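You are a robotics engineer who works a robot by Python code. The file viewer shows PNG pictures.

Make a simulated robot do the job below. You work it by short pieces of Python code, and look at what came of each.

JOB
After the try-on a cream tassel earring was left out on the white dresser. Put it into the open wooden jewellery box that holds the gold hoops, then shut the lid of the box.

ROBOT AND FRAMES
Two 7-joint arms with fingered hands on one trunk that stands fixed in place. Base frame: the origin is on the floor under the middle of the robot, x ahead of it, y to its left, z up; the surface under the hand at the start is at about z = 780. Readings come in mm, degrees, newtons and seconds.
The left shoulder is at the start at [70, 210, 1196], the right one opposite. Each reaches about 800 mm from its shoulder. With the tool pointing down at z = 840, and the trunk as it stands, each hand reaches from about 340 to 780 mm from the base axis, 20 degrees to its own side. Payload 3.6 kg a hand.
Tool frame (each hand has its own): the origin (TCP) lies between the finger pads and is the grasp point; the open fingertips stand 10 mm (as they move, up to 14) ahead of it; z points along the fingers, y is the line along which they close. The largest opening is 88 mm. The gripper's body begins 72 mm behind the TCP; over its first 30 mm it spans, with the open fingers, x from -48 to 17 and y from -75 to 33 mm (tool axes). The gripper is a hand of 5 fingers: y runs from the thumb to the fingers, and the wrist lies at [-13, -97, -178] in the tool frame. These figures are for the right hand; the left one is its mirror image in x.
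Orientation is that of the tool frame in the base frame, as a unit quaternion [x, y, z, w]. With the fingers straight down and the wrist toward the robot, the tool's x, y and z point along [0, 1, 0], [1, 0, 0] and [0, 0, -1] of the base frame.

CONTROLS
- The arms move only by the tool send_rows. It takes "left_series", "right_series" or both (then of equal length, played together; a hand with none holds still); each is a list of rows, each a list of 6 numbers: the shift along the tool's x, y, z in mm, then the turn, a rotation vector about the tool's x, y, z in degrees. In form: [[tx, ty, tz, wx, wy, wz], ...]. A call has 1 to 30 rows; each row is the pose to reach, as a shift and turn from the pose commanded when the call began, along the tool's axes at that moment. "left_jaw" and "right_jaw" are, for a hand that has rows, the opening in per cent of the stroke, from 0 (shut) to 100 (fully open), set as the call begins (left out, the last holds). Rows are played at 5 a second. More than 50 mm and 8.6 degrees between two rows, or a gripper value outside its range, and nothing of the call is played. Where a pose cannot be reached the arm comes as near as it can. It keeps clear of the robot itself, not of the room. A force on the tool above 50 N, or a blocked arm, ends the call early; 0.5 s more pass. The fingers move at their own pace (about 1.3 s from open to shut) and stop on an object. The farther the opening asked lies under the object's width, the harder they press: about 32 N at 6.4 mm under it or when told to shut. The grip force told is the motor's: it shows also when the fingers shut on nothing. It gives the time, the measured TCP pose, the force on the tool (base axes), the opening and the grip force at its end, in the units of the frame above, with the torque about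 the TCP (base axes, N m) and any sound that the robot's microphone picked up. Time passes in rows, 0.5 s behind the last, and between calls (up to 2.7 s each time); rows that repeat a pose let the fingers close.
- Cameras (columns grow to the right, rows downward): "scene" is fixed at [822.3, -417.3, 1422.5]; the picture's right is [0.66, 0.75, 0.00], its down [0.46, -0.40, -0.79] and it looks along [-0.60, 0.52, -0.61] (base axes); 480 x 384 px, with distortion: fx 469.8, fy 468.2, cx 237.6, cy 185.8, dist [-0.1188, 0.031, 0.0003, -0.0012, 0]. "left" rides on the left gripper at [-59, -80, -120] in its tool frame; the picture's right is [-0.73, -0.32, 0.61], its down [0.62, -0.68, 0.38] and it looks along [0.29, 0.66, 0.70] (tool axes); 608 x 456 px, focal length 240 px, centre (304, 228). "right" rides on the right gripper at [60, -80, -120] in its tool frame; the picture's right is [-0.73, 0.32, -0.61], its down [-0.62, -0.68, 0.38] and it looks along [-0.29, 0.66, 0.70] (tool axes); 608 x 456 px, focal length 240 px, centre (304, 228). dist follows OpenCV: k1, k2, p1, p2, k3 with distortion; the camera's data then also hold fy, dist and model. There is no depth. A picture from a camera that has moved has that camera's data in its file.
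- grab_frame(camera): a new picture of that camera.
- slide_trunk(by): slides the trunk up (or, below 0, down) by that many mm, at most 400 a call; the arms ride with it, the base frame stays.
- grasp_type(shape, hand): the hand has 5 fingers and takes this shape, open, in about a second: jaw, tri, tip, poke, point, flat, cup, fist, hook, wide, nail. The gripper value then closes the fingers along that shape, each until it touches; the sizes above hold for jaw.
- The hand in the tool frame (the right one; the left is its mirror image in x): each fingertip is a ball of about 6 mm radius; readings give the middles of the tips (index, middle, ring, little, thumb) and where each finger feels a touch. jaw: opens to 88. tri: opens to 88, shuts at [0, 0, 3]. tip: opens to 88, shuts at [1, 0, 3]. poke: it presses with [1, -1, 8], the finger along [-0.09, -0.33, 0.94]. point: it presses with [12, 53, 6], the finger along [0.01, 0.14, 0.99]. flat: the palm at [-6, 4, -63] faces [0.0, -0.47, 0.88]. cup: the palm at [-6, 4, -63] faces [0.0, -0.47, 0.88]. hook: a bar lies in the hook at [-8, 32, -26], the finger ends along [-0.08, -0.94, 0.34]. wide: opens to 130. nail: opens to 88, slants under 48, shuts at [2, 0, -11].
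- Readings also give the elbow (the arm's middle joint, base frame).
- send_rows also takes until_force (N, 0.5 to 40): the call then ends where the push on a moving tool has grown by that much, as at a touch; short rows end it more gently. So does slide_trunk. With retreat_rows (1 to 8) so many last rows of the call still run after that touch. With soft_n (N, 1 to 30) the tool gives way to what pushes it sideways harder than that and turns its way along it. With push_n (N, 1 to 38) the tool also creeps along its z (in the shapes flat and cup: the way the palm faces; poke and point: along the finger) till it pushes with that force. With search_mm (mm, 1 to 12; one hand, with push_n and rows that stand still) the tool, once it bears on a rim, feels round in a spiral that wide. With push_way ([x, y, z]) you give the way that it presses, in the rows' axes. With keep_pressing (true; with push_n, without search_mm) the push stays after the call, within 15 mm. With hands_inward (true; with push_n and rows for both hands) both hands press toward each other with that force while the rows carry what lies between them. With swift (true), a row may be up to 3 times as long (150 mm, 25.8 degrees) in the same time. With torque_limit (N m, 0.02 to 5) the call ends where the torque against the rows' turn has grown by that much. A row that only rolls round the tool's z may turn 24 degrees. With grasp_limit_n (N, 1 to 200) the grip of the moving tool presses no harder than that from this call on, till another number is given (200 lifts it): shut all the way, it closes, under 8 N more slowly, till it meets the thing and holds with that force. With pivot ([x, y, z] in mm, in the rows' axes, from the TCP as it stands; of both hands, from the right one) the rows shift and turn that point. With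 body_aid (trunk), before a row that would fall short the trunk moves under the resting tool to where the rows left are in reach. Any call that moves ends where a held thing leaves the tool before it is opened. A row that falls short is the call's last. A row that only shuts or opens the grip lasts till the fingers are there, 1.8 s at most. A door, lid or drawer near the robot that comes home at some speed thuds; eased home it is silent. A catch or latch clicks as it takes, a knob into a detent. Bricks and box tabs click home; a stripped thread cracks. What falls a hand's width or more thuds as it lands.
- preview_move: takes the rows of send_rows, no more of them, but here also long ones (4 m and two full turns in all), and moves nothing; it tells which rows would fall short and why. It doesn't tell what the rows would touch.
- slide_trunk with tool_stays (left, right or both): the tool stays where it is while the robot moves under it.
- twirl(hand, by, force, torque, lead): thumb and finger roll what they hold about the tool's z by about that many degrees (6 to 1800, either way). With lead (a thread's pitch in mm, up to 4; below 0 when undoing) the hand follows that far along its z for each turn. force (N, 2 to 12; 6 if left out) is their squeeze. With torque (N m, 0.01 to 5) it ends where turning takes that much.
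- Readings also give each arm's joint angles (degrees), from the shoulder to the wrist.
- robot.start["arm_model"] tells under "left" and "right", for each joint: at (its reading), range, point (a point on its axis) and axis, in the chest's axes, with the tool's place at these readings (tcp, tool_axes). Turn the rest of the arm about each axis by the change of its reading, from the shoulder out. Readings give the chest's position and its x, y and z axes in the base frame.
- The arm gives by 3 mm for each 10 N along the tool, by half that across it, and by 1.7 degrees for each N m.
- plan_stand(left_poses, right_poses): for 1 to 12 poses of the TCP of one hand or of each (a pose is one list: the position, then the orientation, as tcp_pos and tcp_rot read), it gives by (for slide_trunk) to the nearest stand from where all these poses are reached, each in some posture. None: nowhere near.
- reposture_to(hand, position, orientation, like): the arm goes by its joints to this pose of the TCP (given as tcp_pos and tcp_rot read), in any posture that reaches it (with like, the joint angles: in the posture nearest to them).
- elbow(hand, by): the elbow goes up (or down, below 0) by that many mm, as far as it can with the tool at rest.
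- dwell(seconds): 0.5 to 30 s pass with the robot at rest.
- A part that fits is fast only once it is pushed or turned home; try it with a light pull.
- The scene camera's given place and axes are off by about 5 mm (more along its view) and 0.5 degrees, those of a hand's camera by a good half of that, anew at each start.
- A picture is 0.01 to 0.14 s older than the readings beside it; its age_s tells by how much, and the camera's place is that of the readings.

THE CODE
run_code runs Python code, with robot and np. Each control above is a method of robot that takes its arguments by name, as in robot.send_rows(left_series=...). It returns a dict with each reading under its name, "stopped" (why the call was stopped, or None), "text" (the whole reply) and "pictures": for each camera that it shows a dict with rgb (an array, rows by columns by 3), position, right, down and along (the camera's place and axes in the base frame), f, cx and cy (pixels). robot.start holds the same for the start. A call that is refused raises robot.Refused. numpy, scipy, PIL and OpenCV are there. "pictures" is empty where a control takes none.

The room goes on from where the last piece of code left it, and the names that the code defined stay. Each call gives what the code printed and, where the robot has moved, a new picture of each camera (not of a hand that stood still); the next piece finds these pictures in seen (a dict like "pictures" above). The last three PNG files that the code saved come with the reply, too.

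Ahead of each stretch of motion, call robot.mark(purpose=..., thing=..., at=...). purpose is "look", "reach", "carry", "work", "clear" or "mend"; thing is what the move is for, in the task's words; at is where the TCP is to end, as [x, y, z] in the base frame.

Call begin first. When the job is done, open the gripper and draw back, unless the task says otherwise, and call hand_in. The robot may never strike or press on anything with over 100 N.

Request:
begin()

```text
The code runs in /workdir/runs/start0.
time_s: 0.0
left_tcp_pos: [466.6, 121.1, 1099.8]
left_tcp_rot: [0.707, 0.707, 0.0, 0.0]
left_ft_force: [-0.6, -0.1, -0.5]
left_torque: [-0.02, 0.04, -0.01]
left_opening: 87.9
left_finger_force: 0.0
left_shape: jaw
left_fingertips: [[-4.9, 49.2, 2.2], [9.5, 49.5, 3.6], [22.3, 50.6, -0.4], [36.6, 47.6, -16.3], [0.2, -49.8, 1.1]]
left_joint angles: [115.7, 46.8, -101.4, 127.4, 71.6, -79.4, 83.1]
left_elbow: [280.6, 414.8, 1289.8]
right_tcp_pos: [401.5, -314.2, 1114.4]
right_tcp_rot: [0.707, 0.707, 0.001, -0.001]
right_ft_force: [0.1, 0.8, 0.7]
right_torque: [0.02, -0.02, -0.01]
right_opening: 87.5
right_finger_force: 0.1
right_shape: jaw
right_fingertips: [[5.5, 49.2, 1.9], [-9.4, 50.0, 3.2], [-23.9, 49.6, -0.1], [-35.5, 48.3, -15.6], [-0.3, -50.2, 0.7]]
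right_joint angles: [53.8, 89.5, -30.8, 136.1, 79.4, -80.6, 47.2]
right_elbow: [102.9, -518.7, 1204.7]
trunk travel left (down, up): [-732.0, 208.0]
chest position: [1.6, -1.2, 1195.8]
chest axes: [[1.0, -0.0004, -0.002], [0.0004, 1.0, 0.0007], [0.002, -0.0007, 1.0]]
at 0 s; pictures: scene, right, left
```

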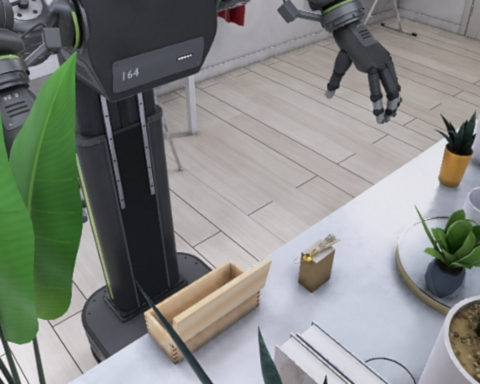

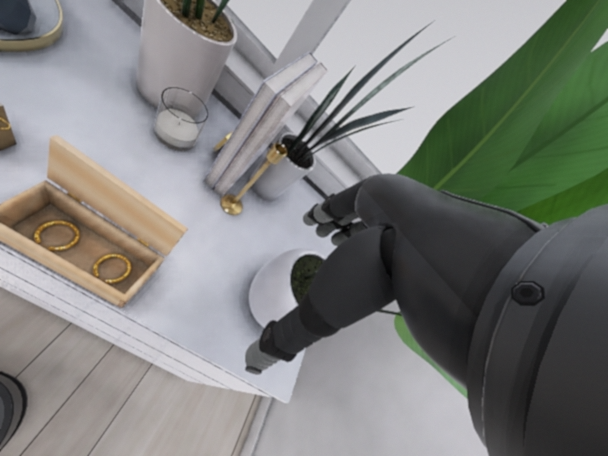

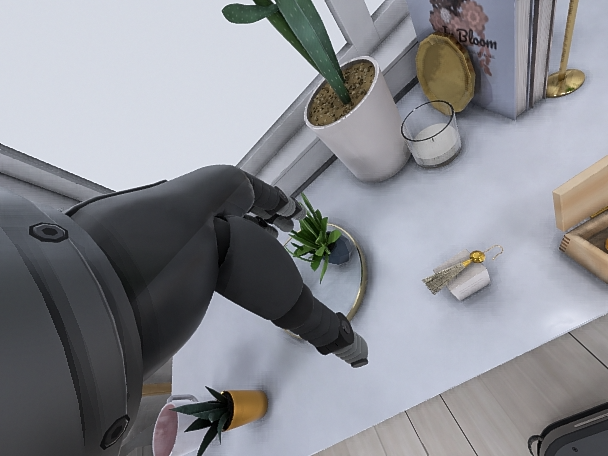

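```python
from PIL import Image
import cv2, json
print(robot.start.keys())
P=robot.start['pictures']
for k,v in P.items():
    print(k,{a:(np.round(b,4).tolist() if not isinstance(b,str) else b) for a,b in v.items() if a!='rgb'})
    Image.fromarray(v['rgb']).save(f'{k}0.png')
def crop(p,box,s,name):
    im=Image.fromarray(p['rgb']).crop(box)
    im=im.resize((im.width*s,im.height*s),Image.BICUBIC); im.save(name)
crop(P['scene'],(130,210,370,384),5,'a.png')
crop(P['left'],(400,220,520,320),9,'b.png')
crop(P['right'],(0,90,220,330),5,'c.png')
print(robot.start['arm_model'])
```

```text
dict_keys(['stopped', 'text', 'time_s', 'left_tcp_pos', 'left_tcp_rot', 'left_ft_force', 'left_torque', 'left_opening', 'left_finger_force', 'left_shape', 'left_fingertips', 'left_joint angles', 'left_elbow', 'right_tcp_pos', 'right_tcp_rot', 'right_ft_force', 'right_torque', 'right_opening', 'right_finger_force', 'right_shape', 'right_fingertips', 'right_joint angles', 'right_elbow', 'trunk travel left (down, up)', 'chest position', 'chest axes', 'pictures', 'arm_model'])
scene {'position': [822.3, -417.3, 1422.5], 'right': [0.659, 0.7521, 0.0], 'down': [0.46, -0.403, -0.7912], 'along': [-0.5951, 0.5214, -0.6115], 'f': 469.8, 'cx': 237.6, 'cy': 185.8, 'fy': 468.2, 'dist': [-0.1188, 0.031, 0.0003, -0.0012, 0.0], 'model': 'radial', 'age_s': 0.041}
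right {'position': [321.3, -255.5, 1234.1], 'right': [0.3233, -0.7259, 0.6071], 'down': [-0.6806, -0.6241, -0.3838], 'along': [0.6574, -0.2891, -0.6958], 'f': 239.7, 'cx': 304.0, 'cy': 228.0, 'age_s': 0.05}
left {'position': [386.6, 62.7, 1218.4], 'right': [-0.3222, -0.7265, -0.607], 'down': [-0.6826, 0.6225, -0.3828], 'along': [0.656, 0.291, -0.6965], 'f': 239.7, 'cx': 304.0, 'cy': 228.0, 'age_s': 0.031}
{'left': {'at': [115.72, 46.83, -101.43, 127.4, 71.62, -79.41, 83.14], 'range': [[-66.0, 170.0], [-23.0, 147.0], [-147.0, 147.0], [2.0, 144.0], [-164.0, 164.0], [-81.0, 81.0], [-172.0, 172.0]], 'point': [[67.6, 143.1, 0.2], [67.6, 211.1, 0.1], [124.2, 278.2, 27.5], [277.7, 415.4, 95.3], [324.0, 329.4, 97.6], [364.8, 136.2, 82.9], [398.0, 136.2, 39.0]], 'axis': [[0.0, -1.0, 0.0007], [-0.4358, 0.0006, 0.9001], [-0.6158, -0.7296, -0.2976], [0.2971, 0.1349, -0.9453], [-0.2058, 0.9757, 0.0746], [-0.7911, -0.1211, -0.5995], [-0.604, 0.0, 0.797]], 'slides': [False, False, False, False, False, False, False], 'tcp': [462.2, 123.6, -94.7], 'tool_axes': [[-0.0013, 1.0, -0.001], [1.0, 0.0013, 0.0027], [0.0027, -0.001, -1.0]]}, 'right': {'at': [53.81, 89.47, -30.79, 136.1, 79.42, -80.62, 47.18], 'range': [[-66.0, 170.0], [-23.0, 147.0], [-147.0, 147.0], [2.0, 144.0], [-164.0, 164.0], [-81.0, 81.0], [-172.0, 172.0]], 'point': [[67.6, -141.6, 0.4], [67.6, -209.5, 0.4], [68.2, -301.5, 0.0], [96.6, -516.1, 10.4], [175.0, -468.7, 44.2], [300.2, -325.4, 98.9], [333.5, -325.3, 55.1]], 'axis': [[0.0, -1.0, 0.0007], [-0.5889, -0.0005, -0.8082], [0.0075, -1.0, -0.0048], [-0.3929, -0.0074, 0.9196], [0.6322, 0.724, 0.2759], [0.5844, -0.6794, 0.4438], [0.605, 0.0003, -0.7962]], 'slides': [False, False, False, False, False, False, False], 'tcp': [397.8, -312.7, -78.6], 'tool_axes': [[-0.0006, 1.0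, 0.0], [1.0, 0.0006, 0.004], [0.004, 0.0, -1.0]]}}
at 0 s; pictures: a.png, b.png, c.png
```

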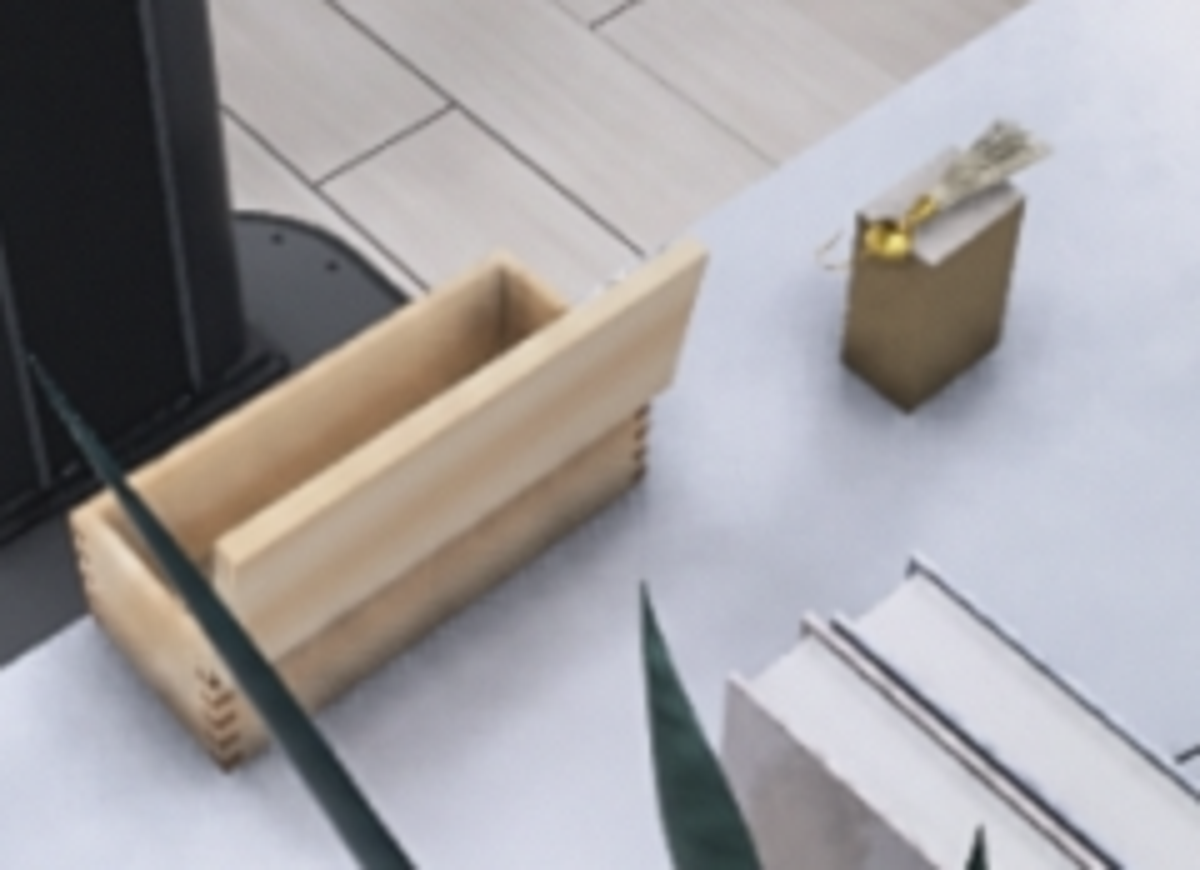

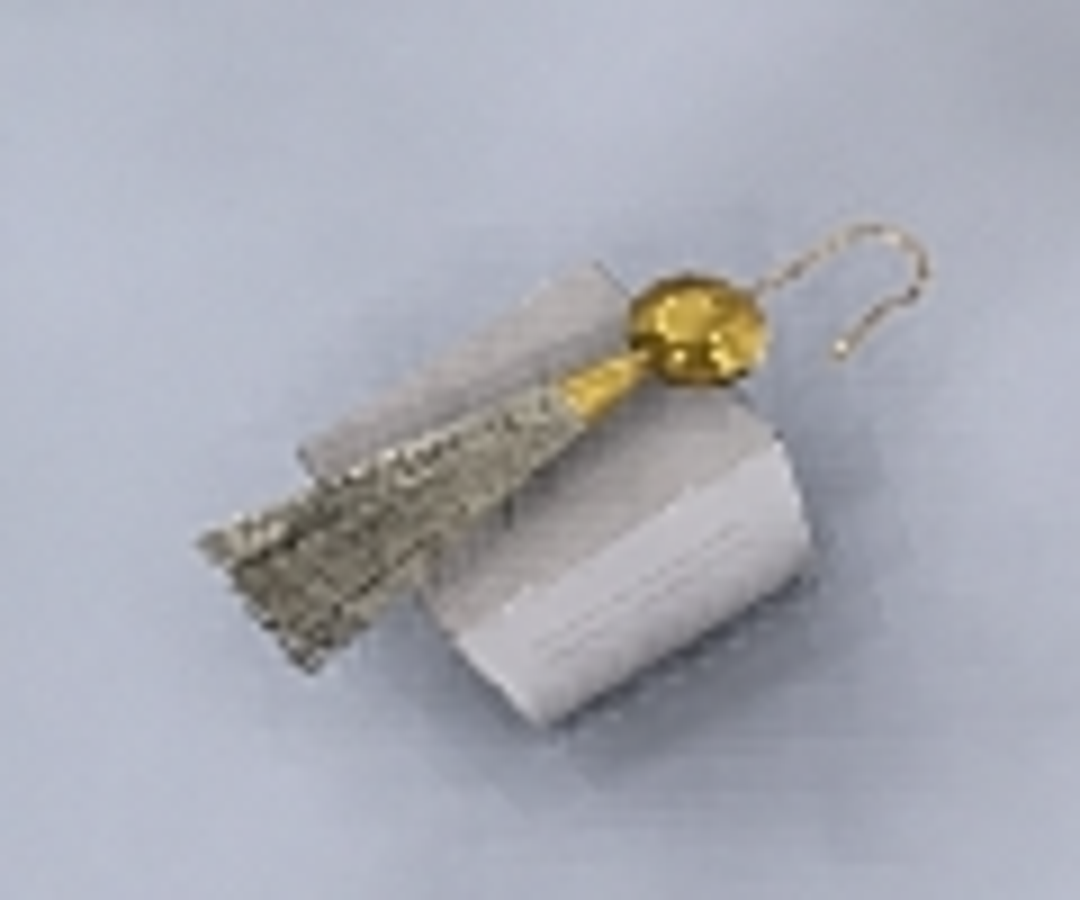

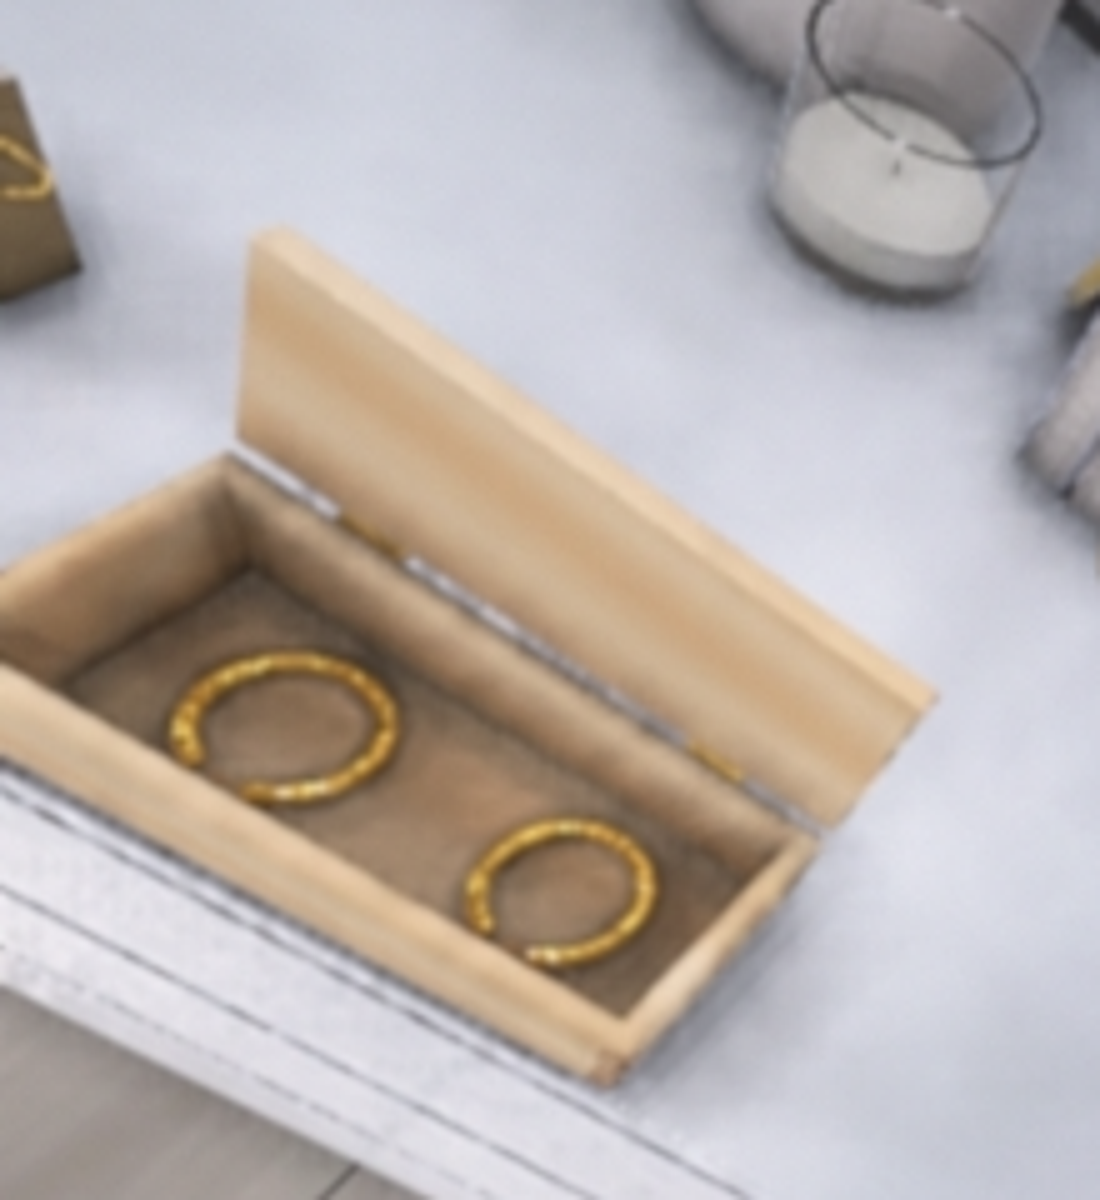

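```python
from scipy.spatial.transform import Rotation as R
def ray(p,u,v):
    if 'dist' in p:
        K=np.array([[p['f'],0,p['cx']],[0,p['fy'],p['cy']],[0,0,1]])
        x,y=cv2.undistortPoints(np.array([[[u,v]]],float),K,np.array(p['dist'])).ravel()
    else:
        x,y=(u-p['cx'])/p['f'],(v-p['cy'])/p['f']
    d=np.array(p['right'])*x+np.array(p['down'])*y+np.array(p['along'])
    return np.array(p['position'],float),d/np.linalg.norm(d)
def onz(p,u,v,z):
    o,d=ray(p,u,v); return o+d*(z-o[2])/d[2]
def tri(*obs):
    A=np.zeros((3,3));b=np.zeros(3);rs=[]
    for p,u,v in obs:
        o,d=ray(p,u,v);M=np.eye(3)-np.outer(d,d);A+=M;b+=M@o;rs.append((o,M))
    X=np.linalg.solve(A,b)
    return np.round(X,1),[round(float(np.linalg.norm(M@(X-o))),1) for o,M in rs]
def proj(p,X):
    X=np.atleast_2d(np.array(X,float))-np.array(p['position'])
    c=X@np.array([p['right'],p['down'],p['along']]).T
    if 'dist' in p:
        K=np.array([[p['f'],0,p['cx']],[0,p['fy'],p['cy']],[0,0,1]])
        return cv2.projectPoints(c,np.zeros(3),np.zeros(3),K,np.array(p['dist']))[0].reshape(-1,2)
    return np.c_[c[:,0]/c[:,2]*p['f']+p['cx'],c[:,1]/c[:,2]*p['f']+p['cy']]
S,L,Rr=P['scene'],P['left'],P['right']
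s=lambda x,y:(S,130+x/5-.5,210+y/5-.5)
l=lambda x,y:(L,400+x/9-.5,220+y/9-.5)
r=lambda x,y:(Rr,x/5-.5,90+y/5-.5)
print('ball',tri(s(888,240),l(698,330)))
print('cone',tri(s(922,209),l(600,388)))
print('tassel end',tri(s(1025,138),l(255,605)))
print('block top near-left(y+)',tri(s(955,148),l(455,637)))
print('block top near-right',tri(s(858,213),l(783,440)))
print('block top far-right',tri(s(932,266),l(595,260)))
print('block top far-left',tri(s(1025,197),l(298,452)))
print('block bot near right',tri(s(841,358),l(812,555)))
print('block bot far right',tri(s(908,412),r(80,268)))
print('lid top left',tri(s(700,245),r(270,230)))
print('lid top right',tri(s(228,550),r(935,697)))
print('box near right top',tri(s(72,517),r(625,1052)))
for nm,o in dict(nr=r(610,1085),far_r=s(228,770),far_l=s(643,475),nr2=s(95,612),blk=s(908,412),blk2=s(841,358),blk3=s(998,342),blkL=l(540,725),blkL2=l(812,555)).items():
    print(nm,np.round(onz(*o,780),1))
crop(P['left'],(520,140,608,300),7,'b.png')
crop(P['scene'],(285,222,350,300),14,'a.png')
```

```text
ball (array([493.5,  16.8, 861.2]), [4.0, 4.0])
cone (array([493.3,  32.2, 865. ]), [4.7, 4.7])
tassel end (array([493.4,  87.3, 861.9]), [3.7, 3.7])
block top near-left(y+) (array([477.3,  68.9, 857.5]), [4.4, 4.4])
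block top near-right (array([476.9,  19.6, 859.3]), [4.6, 4.6])
block top far-right (array([509.9,  19.7, 859.7]), [4.4, 4.4])
block top far-left (array([509.8,  68.4, 858.3]), [3.6, 3.6])
block bot near right (array([477.7,  19.5, 787.1]), [4.4, 4.4])
block bot far right (array([504.5,  34.2, 769.8]), [0.1, 0.1])
lid top left (array([484.2, -56.9, 903.3]), [0.1, 0.1])
lid top right (array([ 484.6, -232.8,  907.9]), [1.7, 1.7])
box near right top (array([ 389.6, -232.6,  826.7]), [1.3, 1.3])
nr [ 387.9 -234.6  780. ]
far_r [ 467.6 -232.6  780. ]
far_l [468.1 -60.7 780. ]
nr2 [ 392.9 -231.7  780. ]
blk [509.5  27.1 780. ]
blk2 [476.9  27.6 780. ]
blk3 [509.6  75.3 780. ]
blkL [474.5  65.2 780. ]
blkL2 [475.9  15.8 780. ]
at 0 s; pictures: b.png, a.png
```

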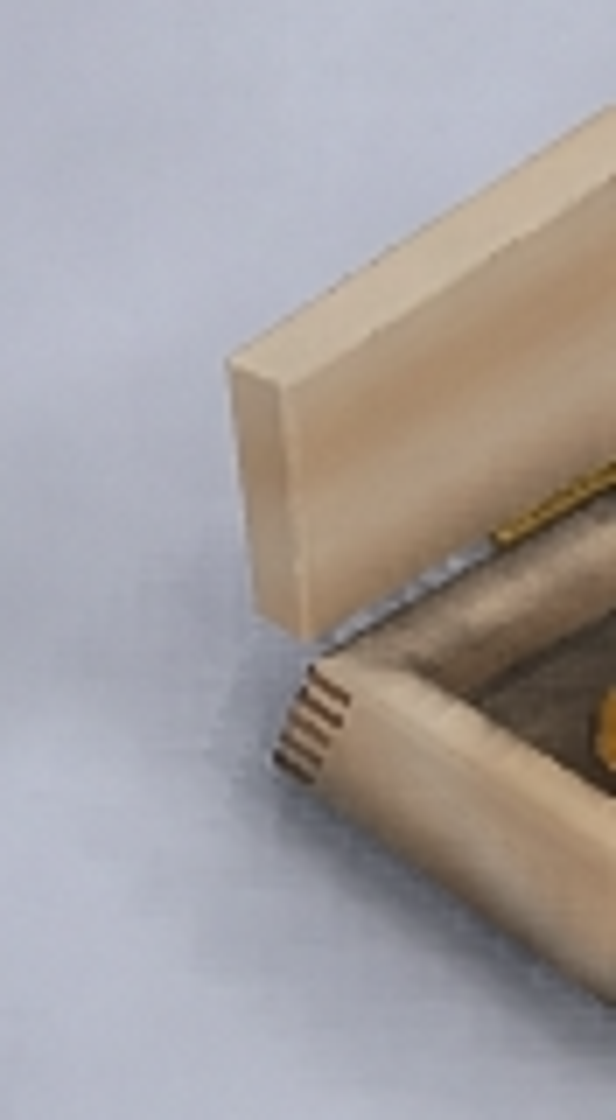

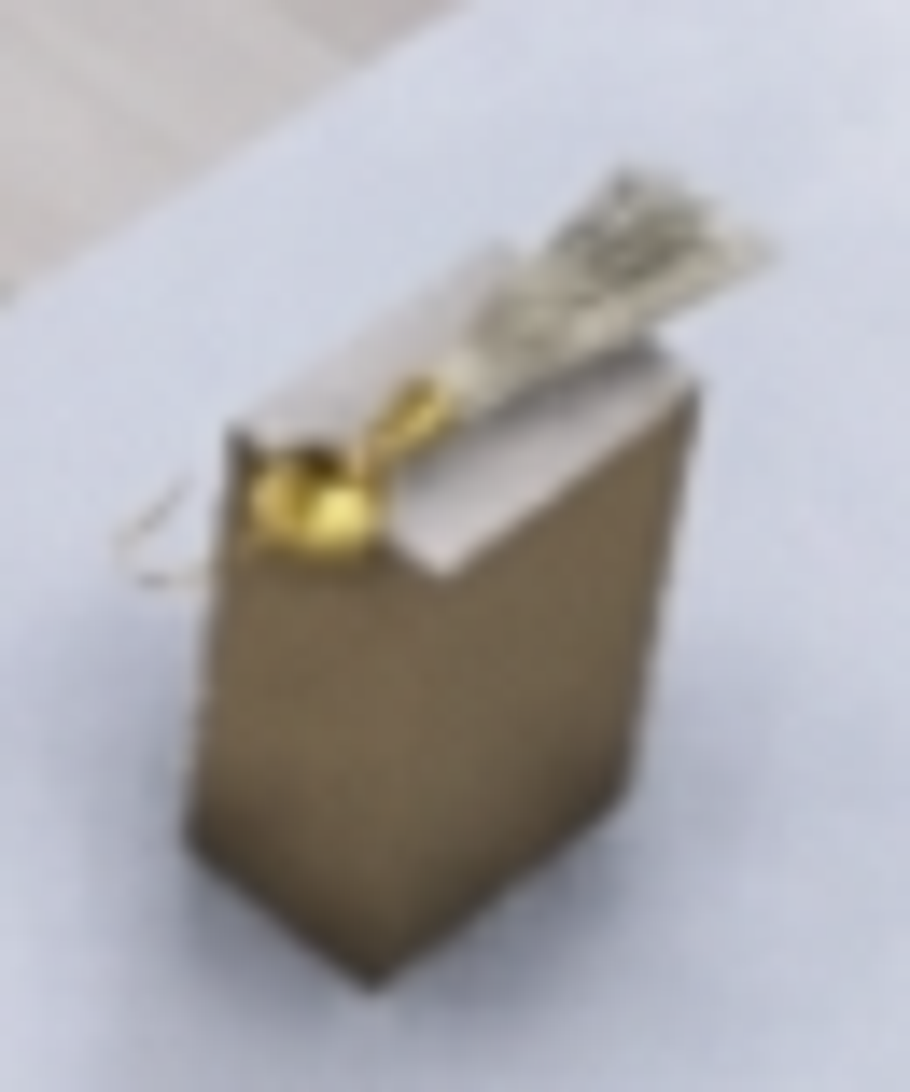

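```python
def tipsW(res,h):
    Rm=R.from_quat(res[h+'_tcp_rot']).as_matrix()
    return np.array(res[h+'_fingertips'])@Rm.T+np.array(res[h+'_tcp_pos'])
def cropm(p,box,s,name,pts=None,lines=None):
    im=Image.fromarray(p['rgb']).crop(box)
    im=np.array(im.resize((im.width*s,im.height*s),Image.BICUBIC))
    T=lambda q:(int(round((q[0]+.5-box[0])*s)),int(round((q[1]+.5-box[1])*s)))
    if pts is not None:
        for q in proj(p,pts): cv2.circle(im,T(q),4,(255,0,0),-1)
    for a,b in (lines or []):
        q=proj(p,[a,b]); cv2.line(im,T(q[0]),T(q[1]),(255,0,0),1)
    Image.fromarray(im).save(name)
cropm(S,(310,50,420,135),10,'a.png',tipsW(robot.start,'left'))
cropm(L,(240,170,400,390),5,'b.png',tipsW(robot.start,'left'))
cropm(Rr,(220,180,380,390),5,'c.png',tipsW(robot.start,'right'))
```

```text
at 0 s; pictures: a.png, b.png, c.png
```

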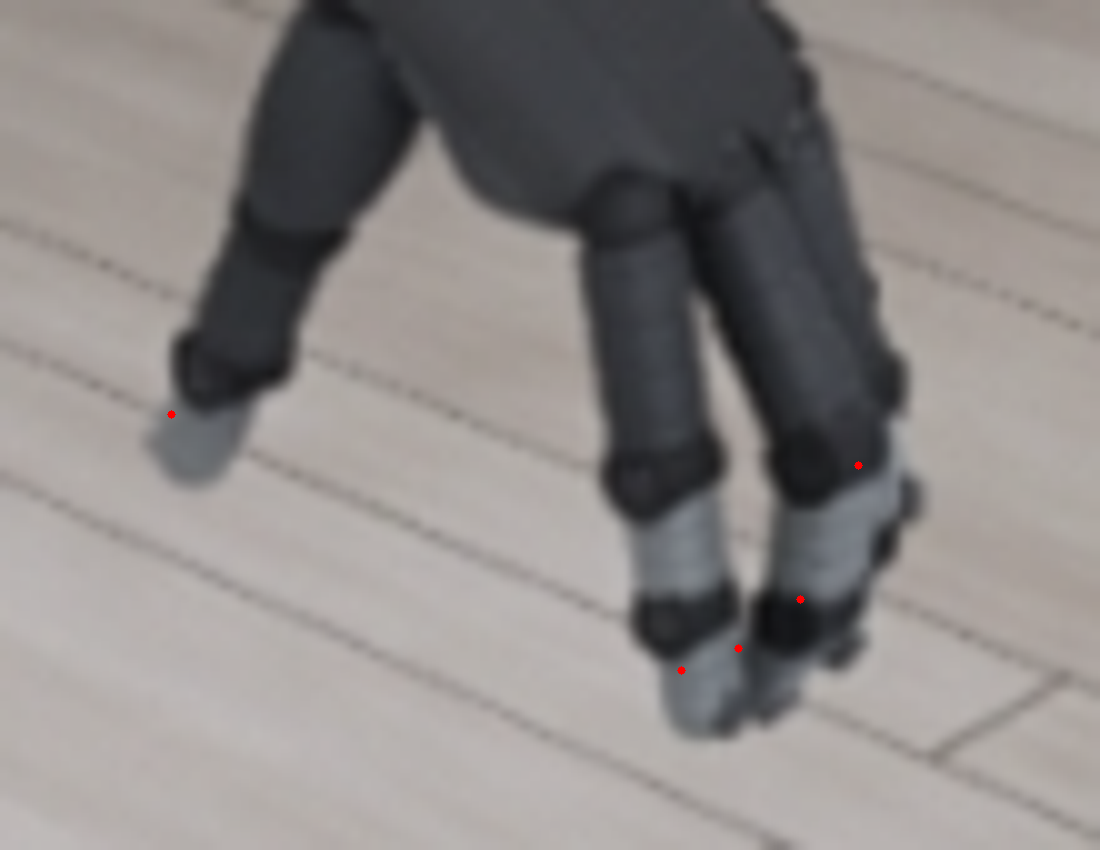

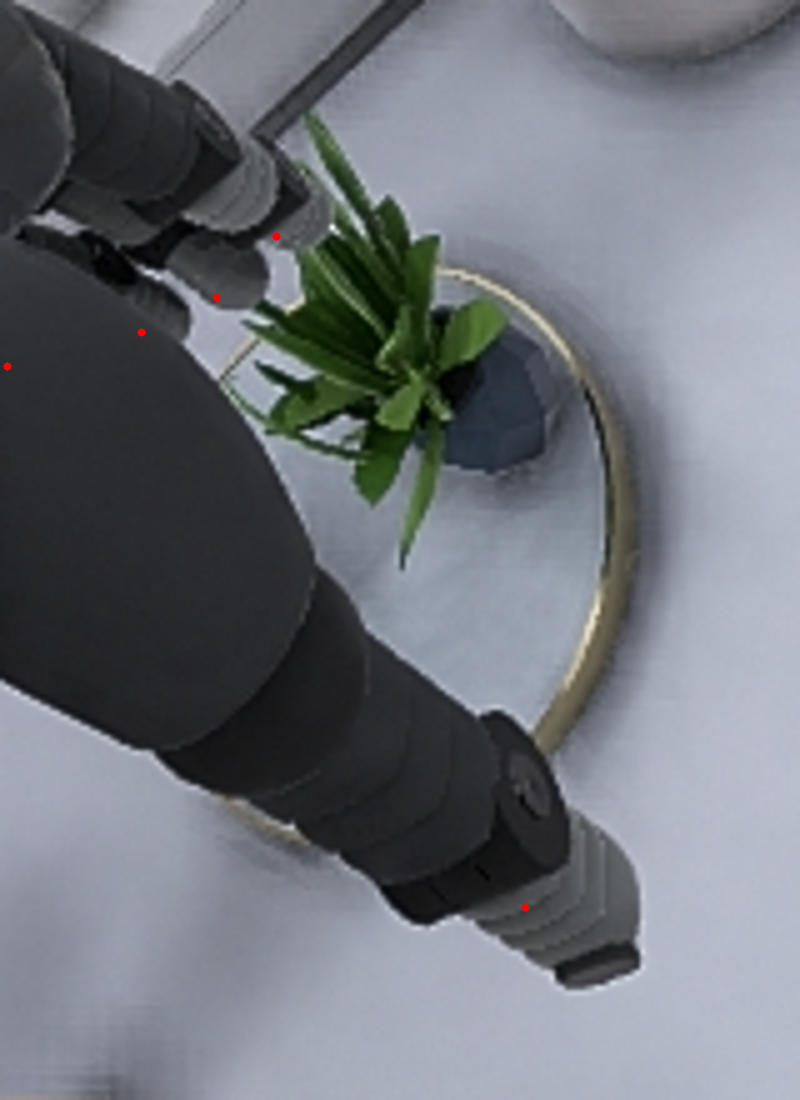

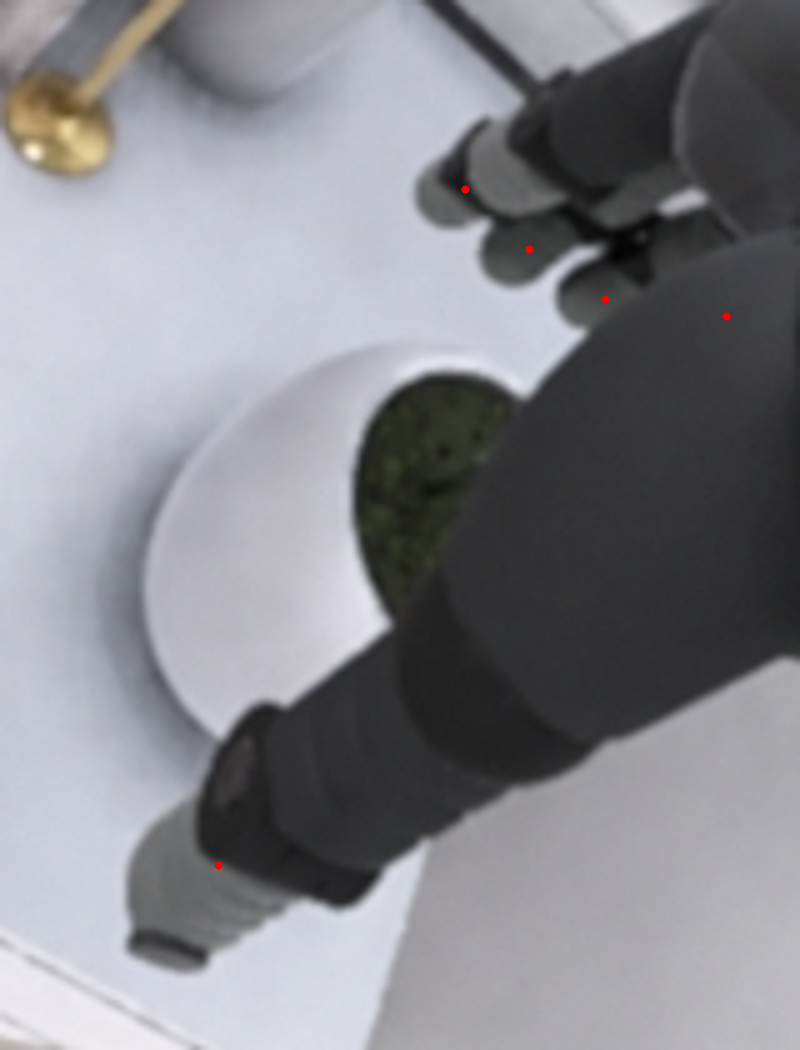

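```python
from scipy.optimize import least_squares
def adj(p,d,base=None):
    # d: shift (cam axes, mm), rotvec (cam axes, deg)
    M=np.array([p['right'],p['down'],p['along']]).T
    M2=M@R.from_rotvec(np.radians(d[3:6])).as_matrix()
    q=dict(p); q['position']=np.array(p['position'])+M@d[:3]
    q['right'],q['down'],q['along']=M2.T
    return q
l2=lambda x,y:(L,520+x/7-.5,140+y/7-.5)
s2=lambda x,y:(S,285+x/14-.5,222+y/14-.5)
camid=lambda p: 0 if p is S or p.get('cid')==0 else (1 if p is L or p.get('cid')==1 else 2)
# model params
names=['zt','bx','by','byaw','bw','bl','bh','kx','ky','kyaw','kw','kl','kh','ang','lt','hx','hz','ballx','bally','ballz','conex','coney','conez','tx','ty','tz']
x0=dict(zt=780,bx=429,by=-146,byaw=0,bw=78,bl=174,bh=47,kx=493,ky=44,kyaw=0,kw=33,kl=49,kh=73,ang=100,lt=10,hx=2,hz=2,ballx=493,bally=17,ballz=858,conex=493,coney=32,conez=860,tx=493,ty=87,tz=860)
def rz(a): return R.from_euler('z',a,degrees=True).as_matrix()
def boxp(m,i,j,k): return np.array([m['bx'],m['by'],m['zt']])+rz(m['byaw'])@np.array([i*m['bw']/2,j*m['bl']/2,k*m['bh']])
def blkp(m,i,j,k): return np.array([m['kx'],m['ky'],m['zt']])+rz(m['kyaw'])@np.array([i*m['kw']/2,j*m['kl']/2,k*m['kh']])
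def lidp(m,a,j,t,ang=None):
    an=np.radians(m['ang'] if ang is None else ang)
    u=np.array([-np.cos(an),0,np.sin(an)]); n=np.array([np.sin(an),0,np.cos(an)])
    h=np.array([m['bw']/2+m['hx'],j*m['bl']/2,m['bh']+m['hz']])
    return np.array([m['bx'],m['by'],m['zt']])+rz(m['byaw'])@(h+u*a*m['bw']+n*t*m['lt'])
OBS=[
(lambda m:[m['ballx'],m['bally'],m['ballz']],[s2(315,505),l(698,330)],1),
(lambda m:[m['conex'],m['coney'],m['conez']],[s2(415,412),l(600,388)],1),
(lambda m:[m['tx'],m['ty'],m['tz']],[s2(690,205),l(255,605)],2),
(lambda m:blkp(m,-1,1,1),[s2(500,238),l(455,637)],1),
(lambda m:blkp(m,-1,-1,1),[s2(228,430),l(783,440)],1),
(lambda m:blkp(m,1,-1,1),[s2(442,582),l(595,260)],1),
(lambda m:blkp(m,1,1,1),[s2(702,385),l(298,452),],1),
(lambda m:blkp(m,-1,-1,0),[s2(185,845),l(812,555)],1),
(lambda m:blkp(m,-1,1,0),[l(540,725)],1),
(lambda m:blkp(m,1,-1,0),[s2(372,998),r(82,270)],1),
(lambda m:blkp(m,1,-1,1),[r(18,77)],1),
(lambda m:blkp(m,1,1,0),[s2(628,795)],1),
(lambda m:boxp(m,-1,-1,1),[s(70,517),r(628,1055)],1.5),
(lambda m:boxp(m,-1,-1,0),[r(610,1088),s(95,615)],1.5),
(lambda m:boxp(m,1,-1,0),[s(228,772)],1),
(lambda m:boxp(m,1,1,0),[s(645,475),l2(272,765)],1),
(lambda m:boxp(m,1,1,1),[l2(312,662),r(226,450)],1),
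(lambda m:boxp(m,1,-1,1),[r(820,845)],1),
(lambda m:boxp(m,-1,1,1),[s(500,252)],1),
(lambda m:lidp(m,1,1,0),[l2(285,388),r(250,240),s(688,238)],1),
(lambda m:lidp(m,1,1,1),[l2(226,360),r(282,225),s(710,253)],1),
(lambda m:lidp(m,0,1,0),[l2(305,645),r(237,440)],1),
(lambda m:lidp(m,0,1,1),[l2(255,612),s(670,385)],1),
(lambda m:lidp(m,1,-1,1),[r(940,695),s(238,565)],1),
(lambda m:lidp(m,1,-1,0),[s(215,545),r(925,710)],1.5),
(lambda m:lidp(m,0,-1,0),[r(828,830)],1),
]
def resid(x):
    m=dict(zip(names,x[18:]));out=[]
    for f,obs,sg in OBS:
        X=f(m)
        for p,u,v in obs:
            c=camid(p)
            out+=list((proj(adj(p,x[6*c:6*c+6]),X)[0]-[u,v])/(0.5*sg))
    out+=list(x[:6]/[3,3,5,.35,.35,.35])+list(x[6:12]/[2,2,2.5,.2,.2,.2])+list(x[12:18]/[2,2,2.5,.2,.2,.2])
    out.append((m['zt']-780)/5)
    return np.array(out)
sol=least_squares(resid,np.r_[np.zeros(18),[x0[n] for n in names]],loss='soft_l1')
m=dict(zip(names,sol.x[18:]))
print(np.round(sol.x[:18].reshape(3,6),2)); print({k:round(float(v),1) for k,v in m.items()})
print(np.round(resid(sol.x),1))
C=np.linalg.inv(sol.jac.T@sol.jac); print(dict(zip(names,np.round(np.sqrt(np.diag(C))[18:],1))))
```

```text
[[-2.7  -0.9  -0.12  0.2  -0.45 -0.23]
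 [-0.35  4.11  1.1  -0.11  0.04  0.25]
 [ 1.61 -0.37  2.87  0.04  0.24 -0.01]]
{'zt': 784.7, 'bx': 426.7, 'by': -152.4, 'byaw': 0.2, 'bw': 73.0, 'bl': 171.3, 'bh': 53.2, 'kx': 486.6, 'ky': 45.2, 'kyaw': 0.4, 'kw': 32.9, 'kl': 48.9, 'kh': 74.4, 'ang': 100.1, 'lt': 7.9, 'hx': 2.3, 'hz': 4.6, 'ballx': 486.6, 'bally': 18.3, 'ballz': 860.8, 'conex': 486.0, 'coney': 33.5, 'conez': 865.6, 'tx': 485.6, 'ty': 87.9, 'tz': 865.4}
[ 0.4 -0.   0.2  0.  -1.4  0.  -0.6 -0.1  0.7 -0.1  0.4  0.  -0.1  0.6
  0.3 -0.2  0.2  0.1 -0.5 -0.9 -0.9 -0.1 -0.5 -0.6  0.4 -0.2  0.   0.1
 -0.8 -0.4  1.1  0.7 -0.4 -0.   0.1 -0.7  0.4 -0.9 -0.7  0.5  0.2 -0.1
  1.1 -0.2 -0.7  0.2 -0.3 -0.1  0.2  0.9 -0.1  0.2 -0.4  1.1  0.   0.2
  0.8  0.3  0.6  1.6  0.9 -1.3  0.9 -0.6 -0.3  0.2 -0.1 -1.1  0.9 -1.1
  0.1  0.3  1.3  0.5 -0.7 -0.1 -0.2 -0.6 -1.1 -0.1 -0.1  0.6  0.1  0.5
 -0.4 -0.5 -1.2  0.4  0.6 -0.2 -0.9  0.5  1.2  0.4 -0.9 -0.3 -0.   0.6
 -1.3 -0.7 -0.2  2.1  0.4 -0.6  0.2  1.2  0.8 -0.2  1.1  0.2  1.2 -0.
  0.9]
{'zt': np.float64(4.2), 'bx': np.float64(2.6), 'by': np.float64(2.2), 'byaw': np.float64(0.2), 'bw': np.float64(0.8), 'bl': np.float64(1.4), 'bh': np.float64(1.3), 'kx': np.float64(2.6), 'ky': np.float64(2.8), 'kyaw': np.float64(0.5), 'kw': np.float64(0.5), 'kl': np.float64(0.6), 'kh': np.float64(1.0), 'ang': np.float64(0.4), 'lt': np.float64(0.4), 'hx': np.float64(0.5), 'hz': np.float64(1.1), 'ballx': np.float64(2.6), 'bally': np.float64(2.7), 'ballz': np.float64(3.8), 'conex': np.float64(2.7), 'coney': np.float64(2.8), 'conez': np.float64(3.8), 'tx': np.float64(2.9), 'ty': np.float64(3.2), 'tz': np.float64(4.4)}
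at 0 s; pictures: none, as the robot has not moved
```

```python
R0=R.from_matrix(np.array([[0,1,0],[1,0,0],[0,0,-1]],float).T)
cmd={'left':[np.array(robot.start['left_tcp_pos'],float),R.from_quat(robot.start['left_tcp_rot'])]}
def rows_for(h,poses):
    p0,r0=cmd[h]
    return [list(map(float,np.r_[r0.inv().apply(np.array(p)-p0),np.degrees((r0.inv()*r).as_rotvec())])) for p,r in poses]
def ease(n):
    t=np.arange(1,n+1)/n
    return (1-np.cos(np.pi*t))/2
def line(h,p,r,n):
    p0,r0=cmd[h]; dv=(r0.inv()*r).as_rotvec()
    return [(p0+(np.array(p)-p0)*t, r0*R.from_rotvec(dv*t)) for t in ease(n)]
def show(res,h='left'):
    print('stopped',res['stopped'])
    for k in res:
        if k.startswith(h) or k in('time_s','chest position') or 'sound' in k: print(' ',k,res[k])
def go(h,poses,jaw=None,**kw):
    a={h+'_series':rows_for(h,poses)}
    if jaw is not None: a[h+'_jaw']=jaw
    res=robot.send_rows(**a,**kw)
    if res['stopped'] or kw.get('push_n') or kw.get('soft_n'):
        cmd[h]=[np.array(res[h+'_tcp_pos'],float),R.from_quat(res[h+'_tcp_rot'])]
    else: cmd[h]=[np.array(poses[-1][0],float),poses[-1][1]]
    return res
tgt=[487,48,915]
ps=line('left',tgt,R0,9)
print(robot.preview_move(left_series=rows_for('left',ps+[([487,48,868],R0),([470,0,930],R0),([427,-150,930],R0),([427,-150,805],R0)]))['text'])
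robot.mark(purpose='reach',thing='cream tassel earring',at=tgt)
g=robot.grasp_type(shape='tri',hand='left'); print(g['left_fingertips'])
r1=go('left',ps,jaw=45); print(r1['text'])
```

```text
every row is in reach
left fingertips at the last pose, as now bent (base frame): [[475.0, -153.0, 803.0], [476.0, -139.0, 802.0], [476.0, -125.0, 805.0], [474.0, -112.0, 821.0], [376.0, -148.0, 804.0]]
[[-7.8, 48.5, 2.1], [6.6, 50.6, 3.9], [20.9, -6.3, -41.9], [30.6, -8.1, -46.9], [0.2, -49.8, 1.1]]
time_s: 3.7
left_tcp_pos: [486.8, 49.4, 913.9]
left_tcp_rot: [0.707, 0.707, 0.0, -0.001]
left_ft_force: [0.4, 0.1, -0.3]
left_torque: [-0.01, 0.0, 0.02]
left_opening: 39.2
left_finger_force: 0.0
left_shape: tri
left_fingertips: [[-7.3, 25.2, 3.0], [6.8, 24.8, 3.2], [21.2, -5.4, -46.1], [31.0, -7.3, -52.4], [-0.7, -26.1, 2.1]]
left_joint angles: [100.0, 25.1, -121.3, 116.2, 45.7, -67.6, 107.5]
left_elbow: [357.0, 317.2, 1230.0]
right_tcp_pos: [401.7, -314.3, 1114.1]
right_tcp_rot: [0.707, 0.707, 0.0, -0.001]
right_ft_force: [1.1, 0.4, 0.8]
right_torque: [0.07, -0.02, 0.0]
right_opening: 87.5
right_finger_force: 0.0
right_shape: jaw
right_fingertips: [[5.5, 49.2, 1.9], [-9.4, 50.0, 3.2], [-23.9, 49.6, -0.1], [-35.5, 48.3, -15.6], [-0.3, -50.2, 0.7]]
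right_joint angles: [53.6, 89.6, -30.9, 136.2, 79.3, -80.3, 47.3]
right_elbow: [99.4, -518.0, 1207.2]
left joints allow a turn about the tool's z of: [60.0, -100.0]
trunk travel left (down, up): [-732.0, 208.0]
chest position: [3.0, -1.6, 1197.6]
chest axes: [[1.0, 0.0, -0.0023], [0.0, 1.0, 0.0011], [0.0023, -0.0011, 1.0]]
at 4 s; pictures: scene, left
```

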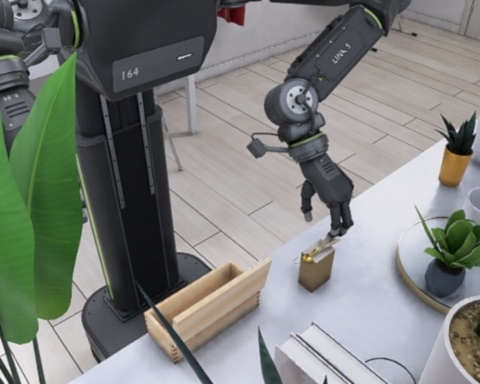

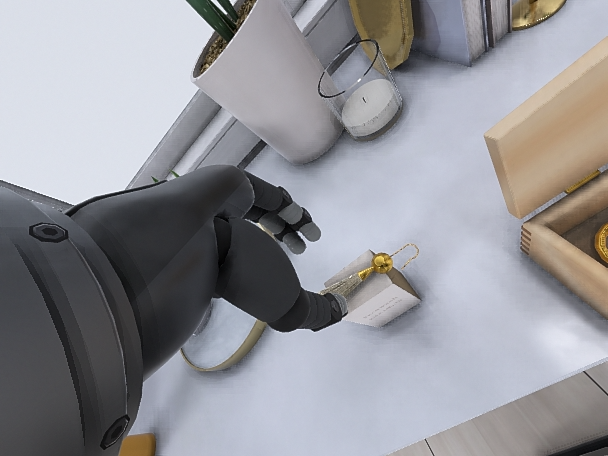

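```python
L1=seen['left']; S1=seen['scene']; L1['cid']=1; S1['cid']=0
xs=sol.x
L1a=adj(L1,xs[6:12]); S1a=adj(S1,xs[:6])
pts=[blkp(m,i,j,k) for i in(-1,1) for j in (-1,1) for k in (0,1)]+[[m['ballx'],m['bally'],m['ballz']],[m['conex'],m['coney'],m['conez']],[m['tx'],m['ty'],m['tz']]]
cropm(L1a,(280,200,430,340),8,'a.png',np.r_[pts,tipsW(r1,'left')])
cropm(S1a,(280,170,370,300),8,'b.png',np.r_[pts,tipsW(r1,'left')])
cropm(L1a,(470,40,608,330),4,'c.png',[lidp(m,a,1,t) for a in (0,1) for t in (0,1)]+[boxp(m,1,1,0),boxp(m,1,1,1)])
```

```text
at 4 s; pictures: a.png, b.png, c.png
```

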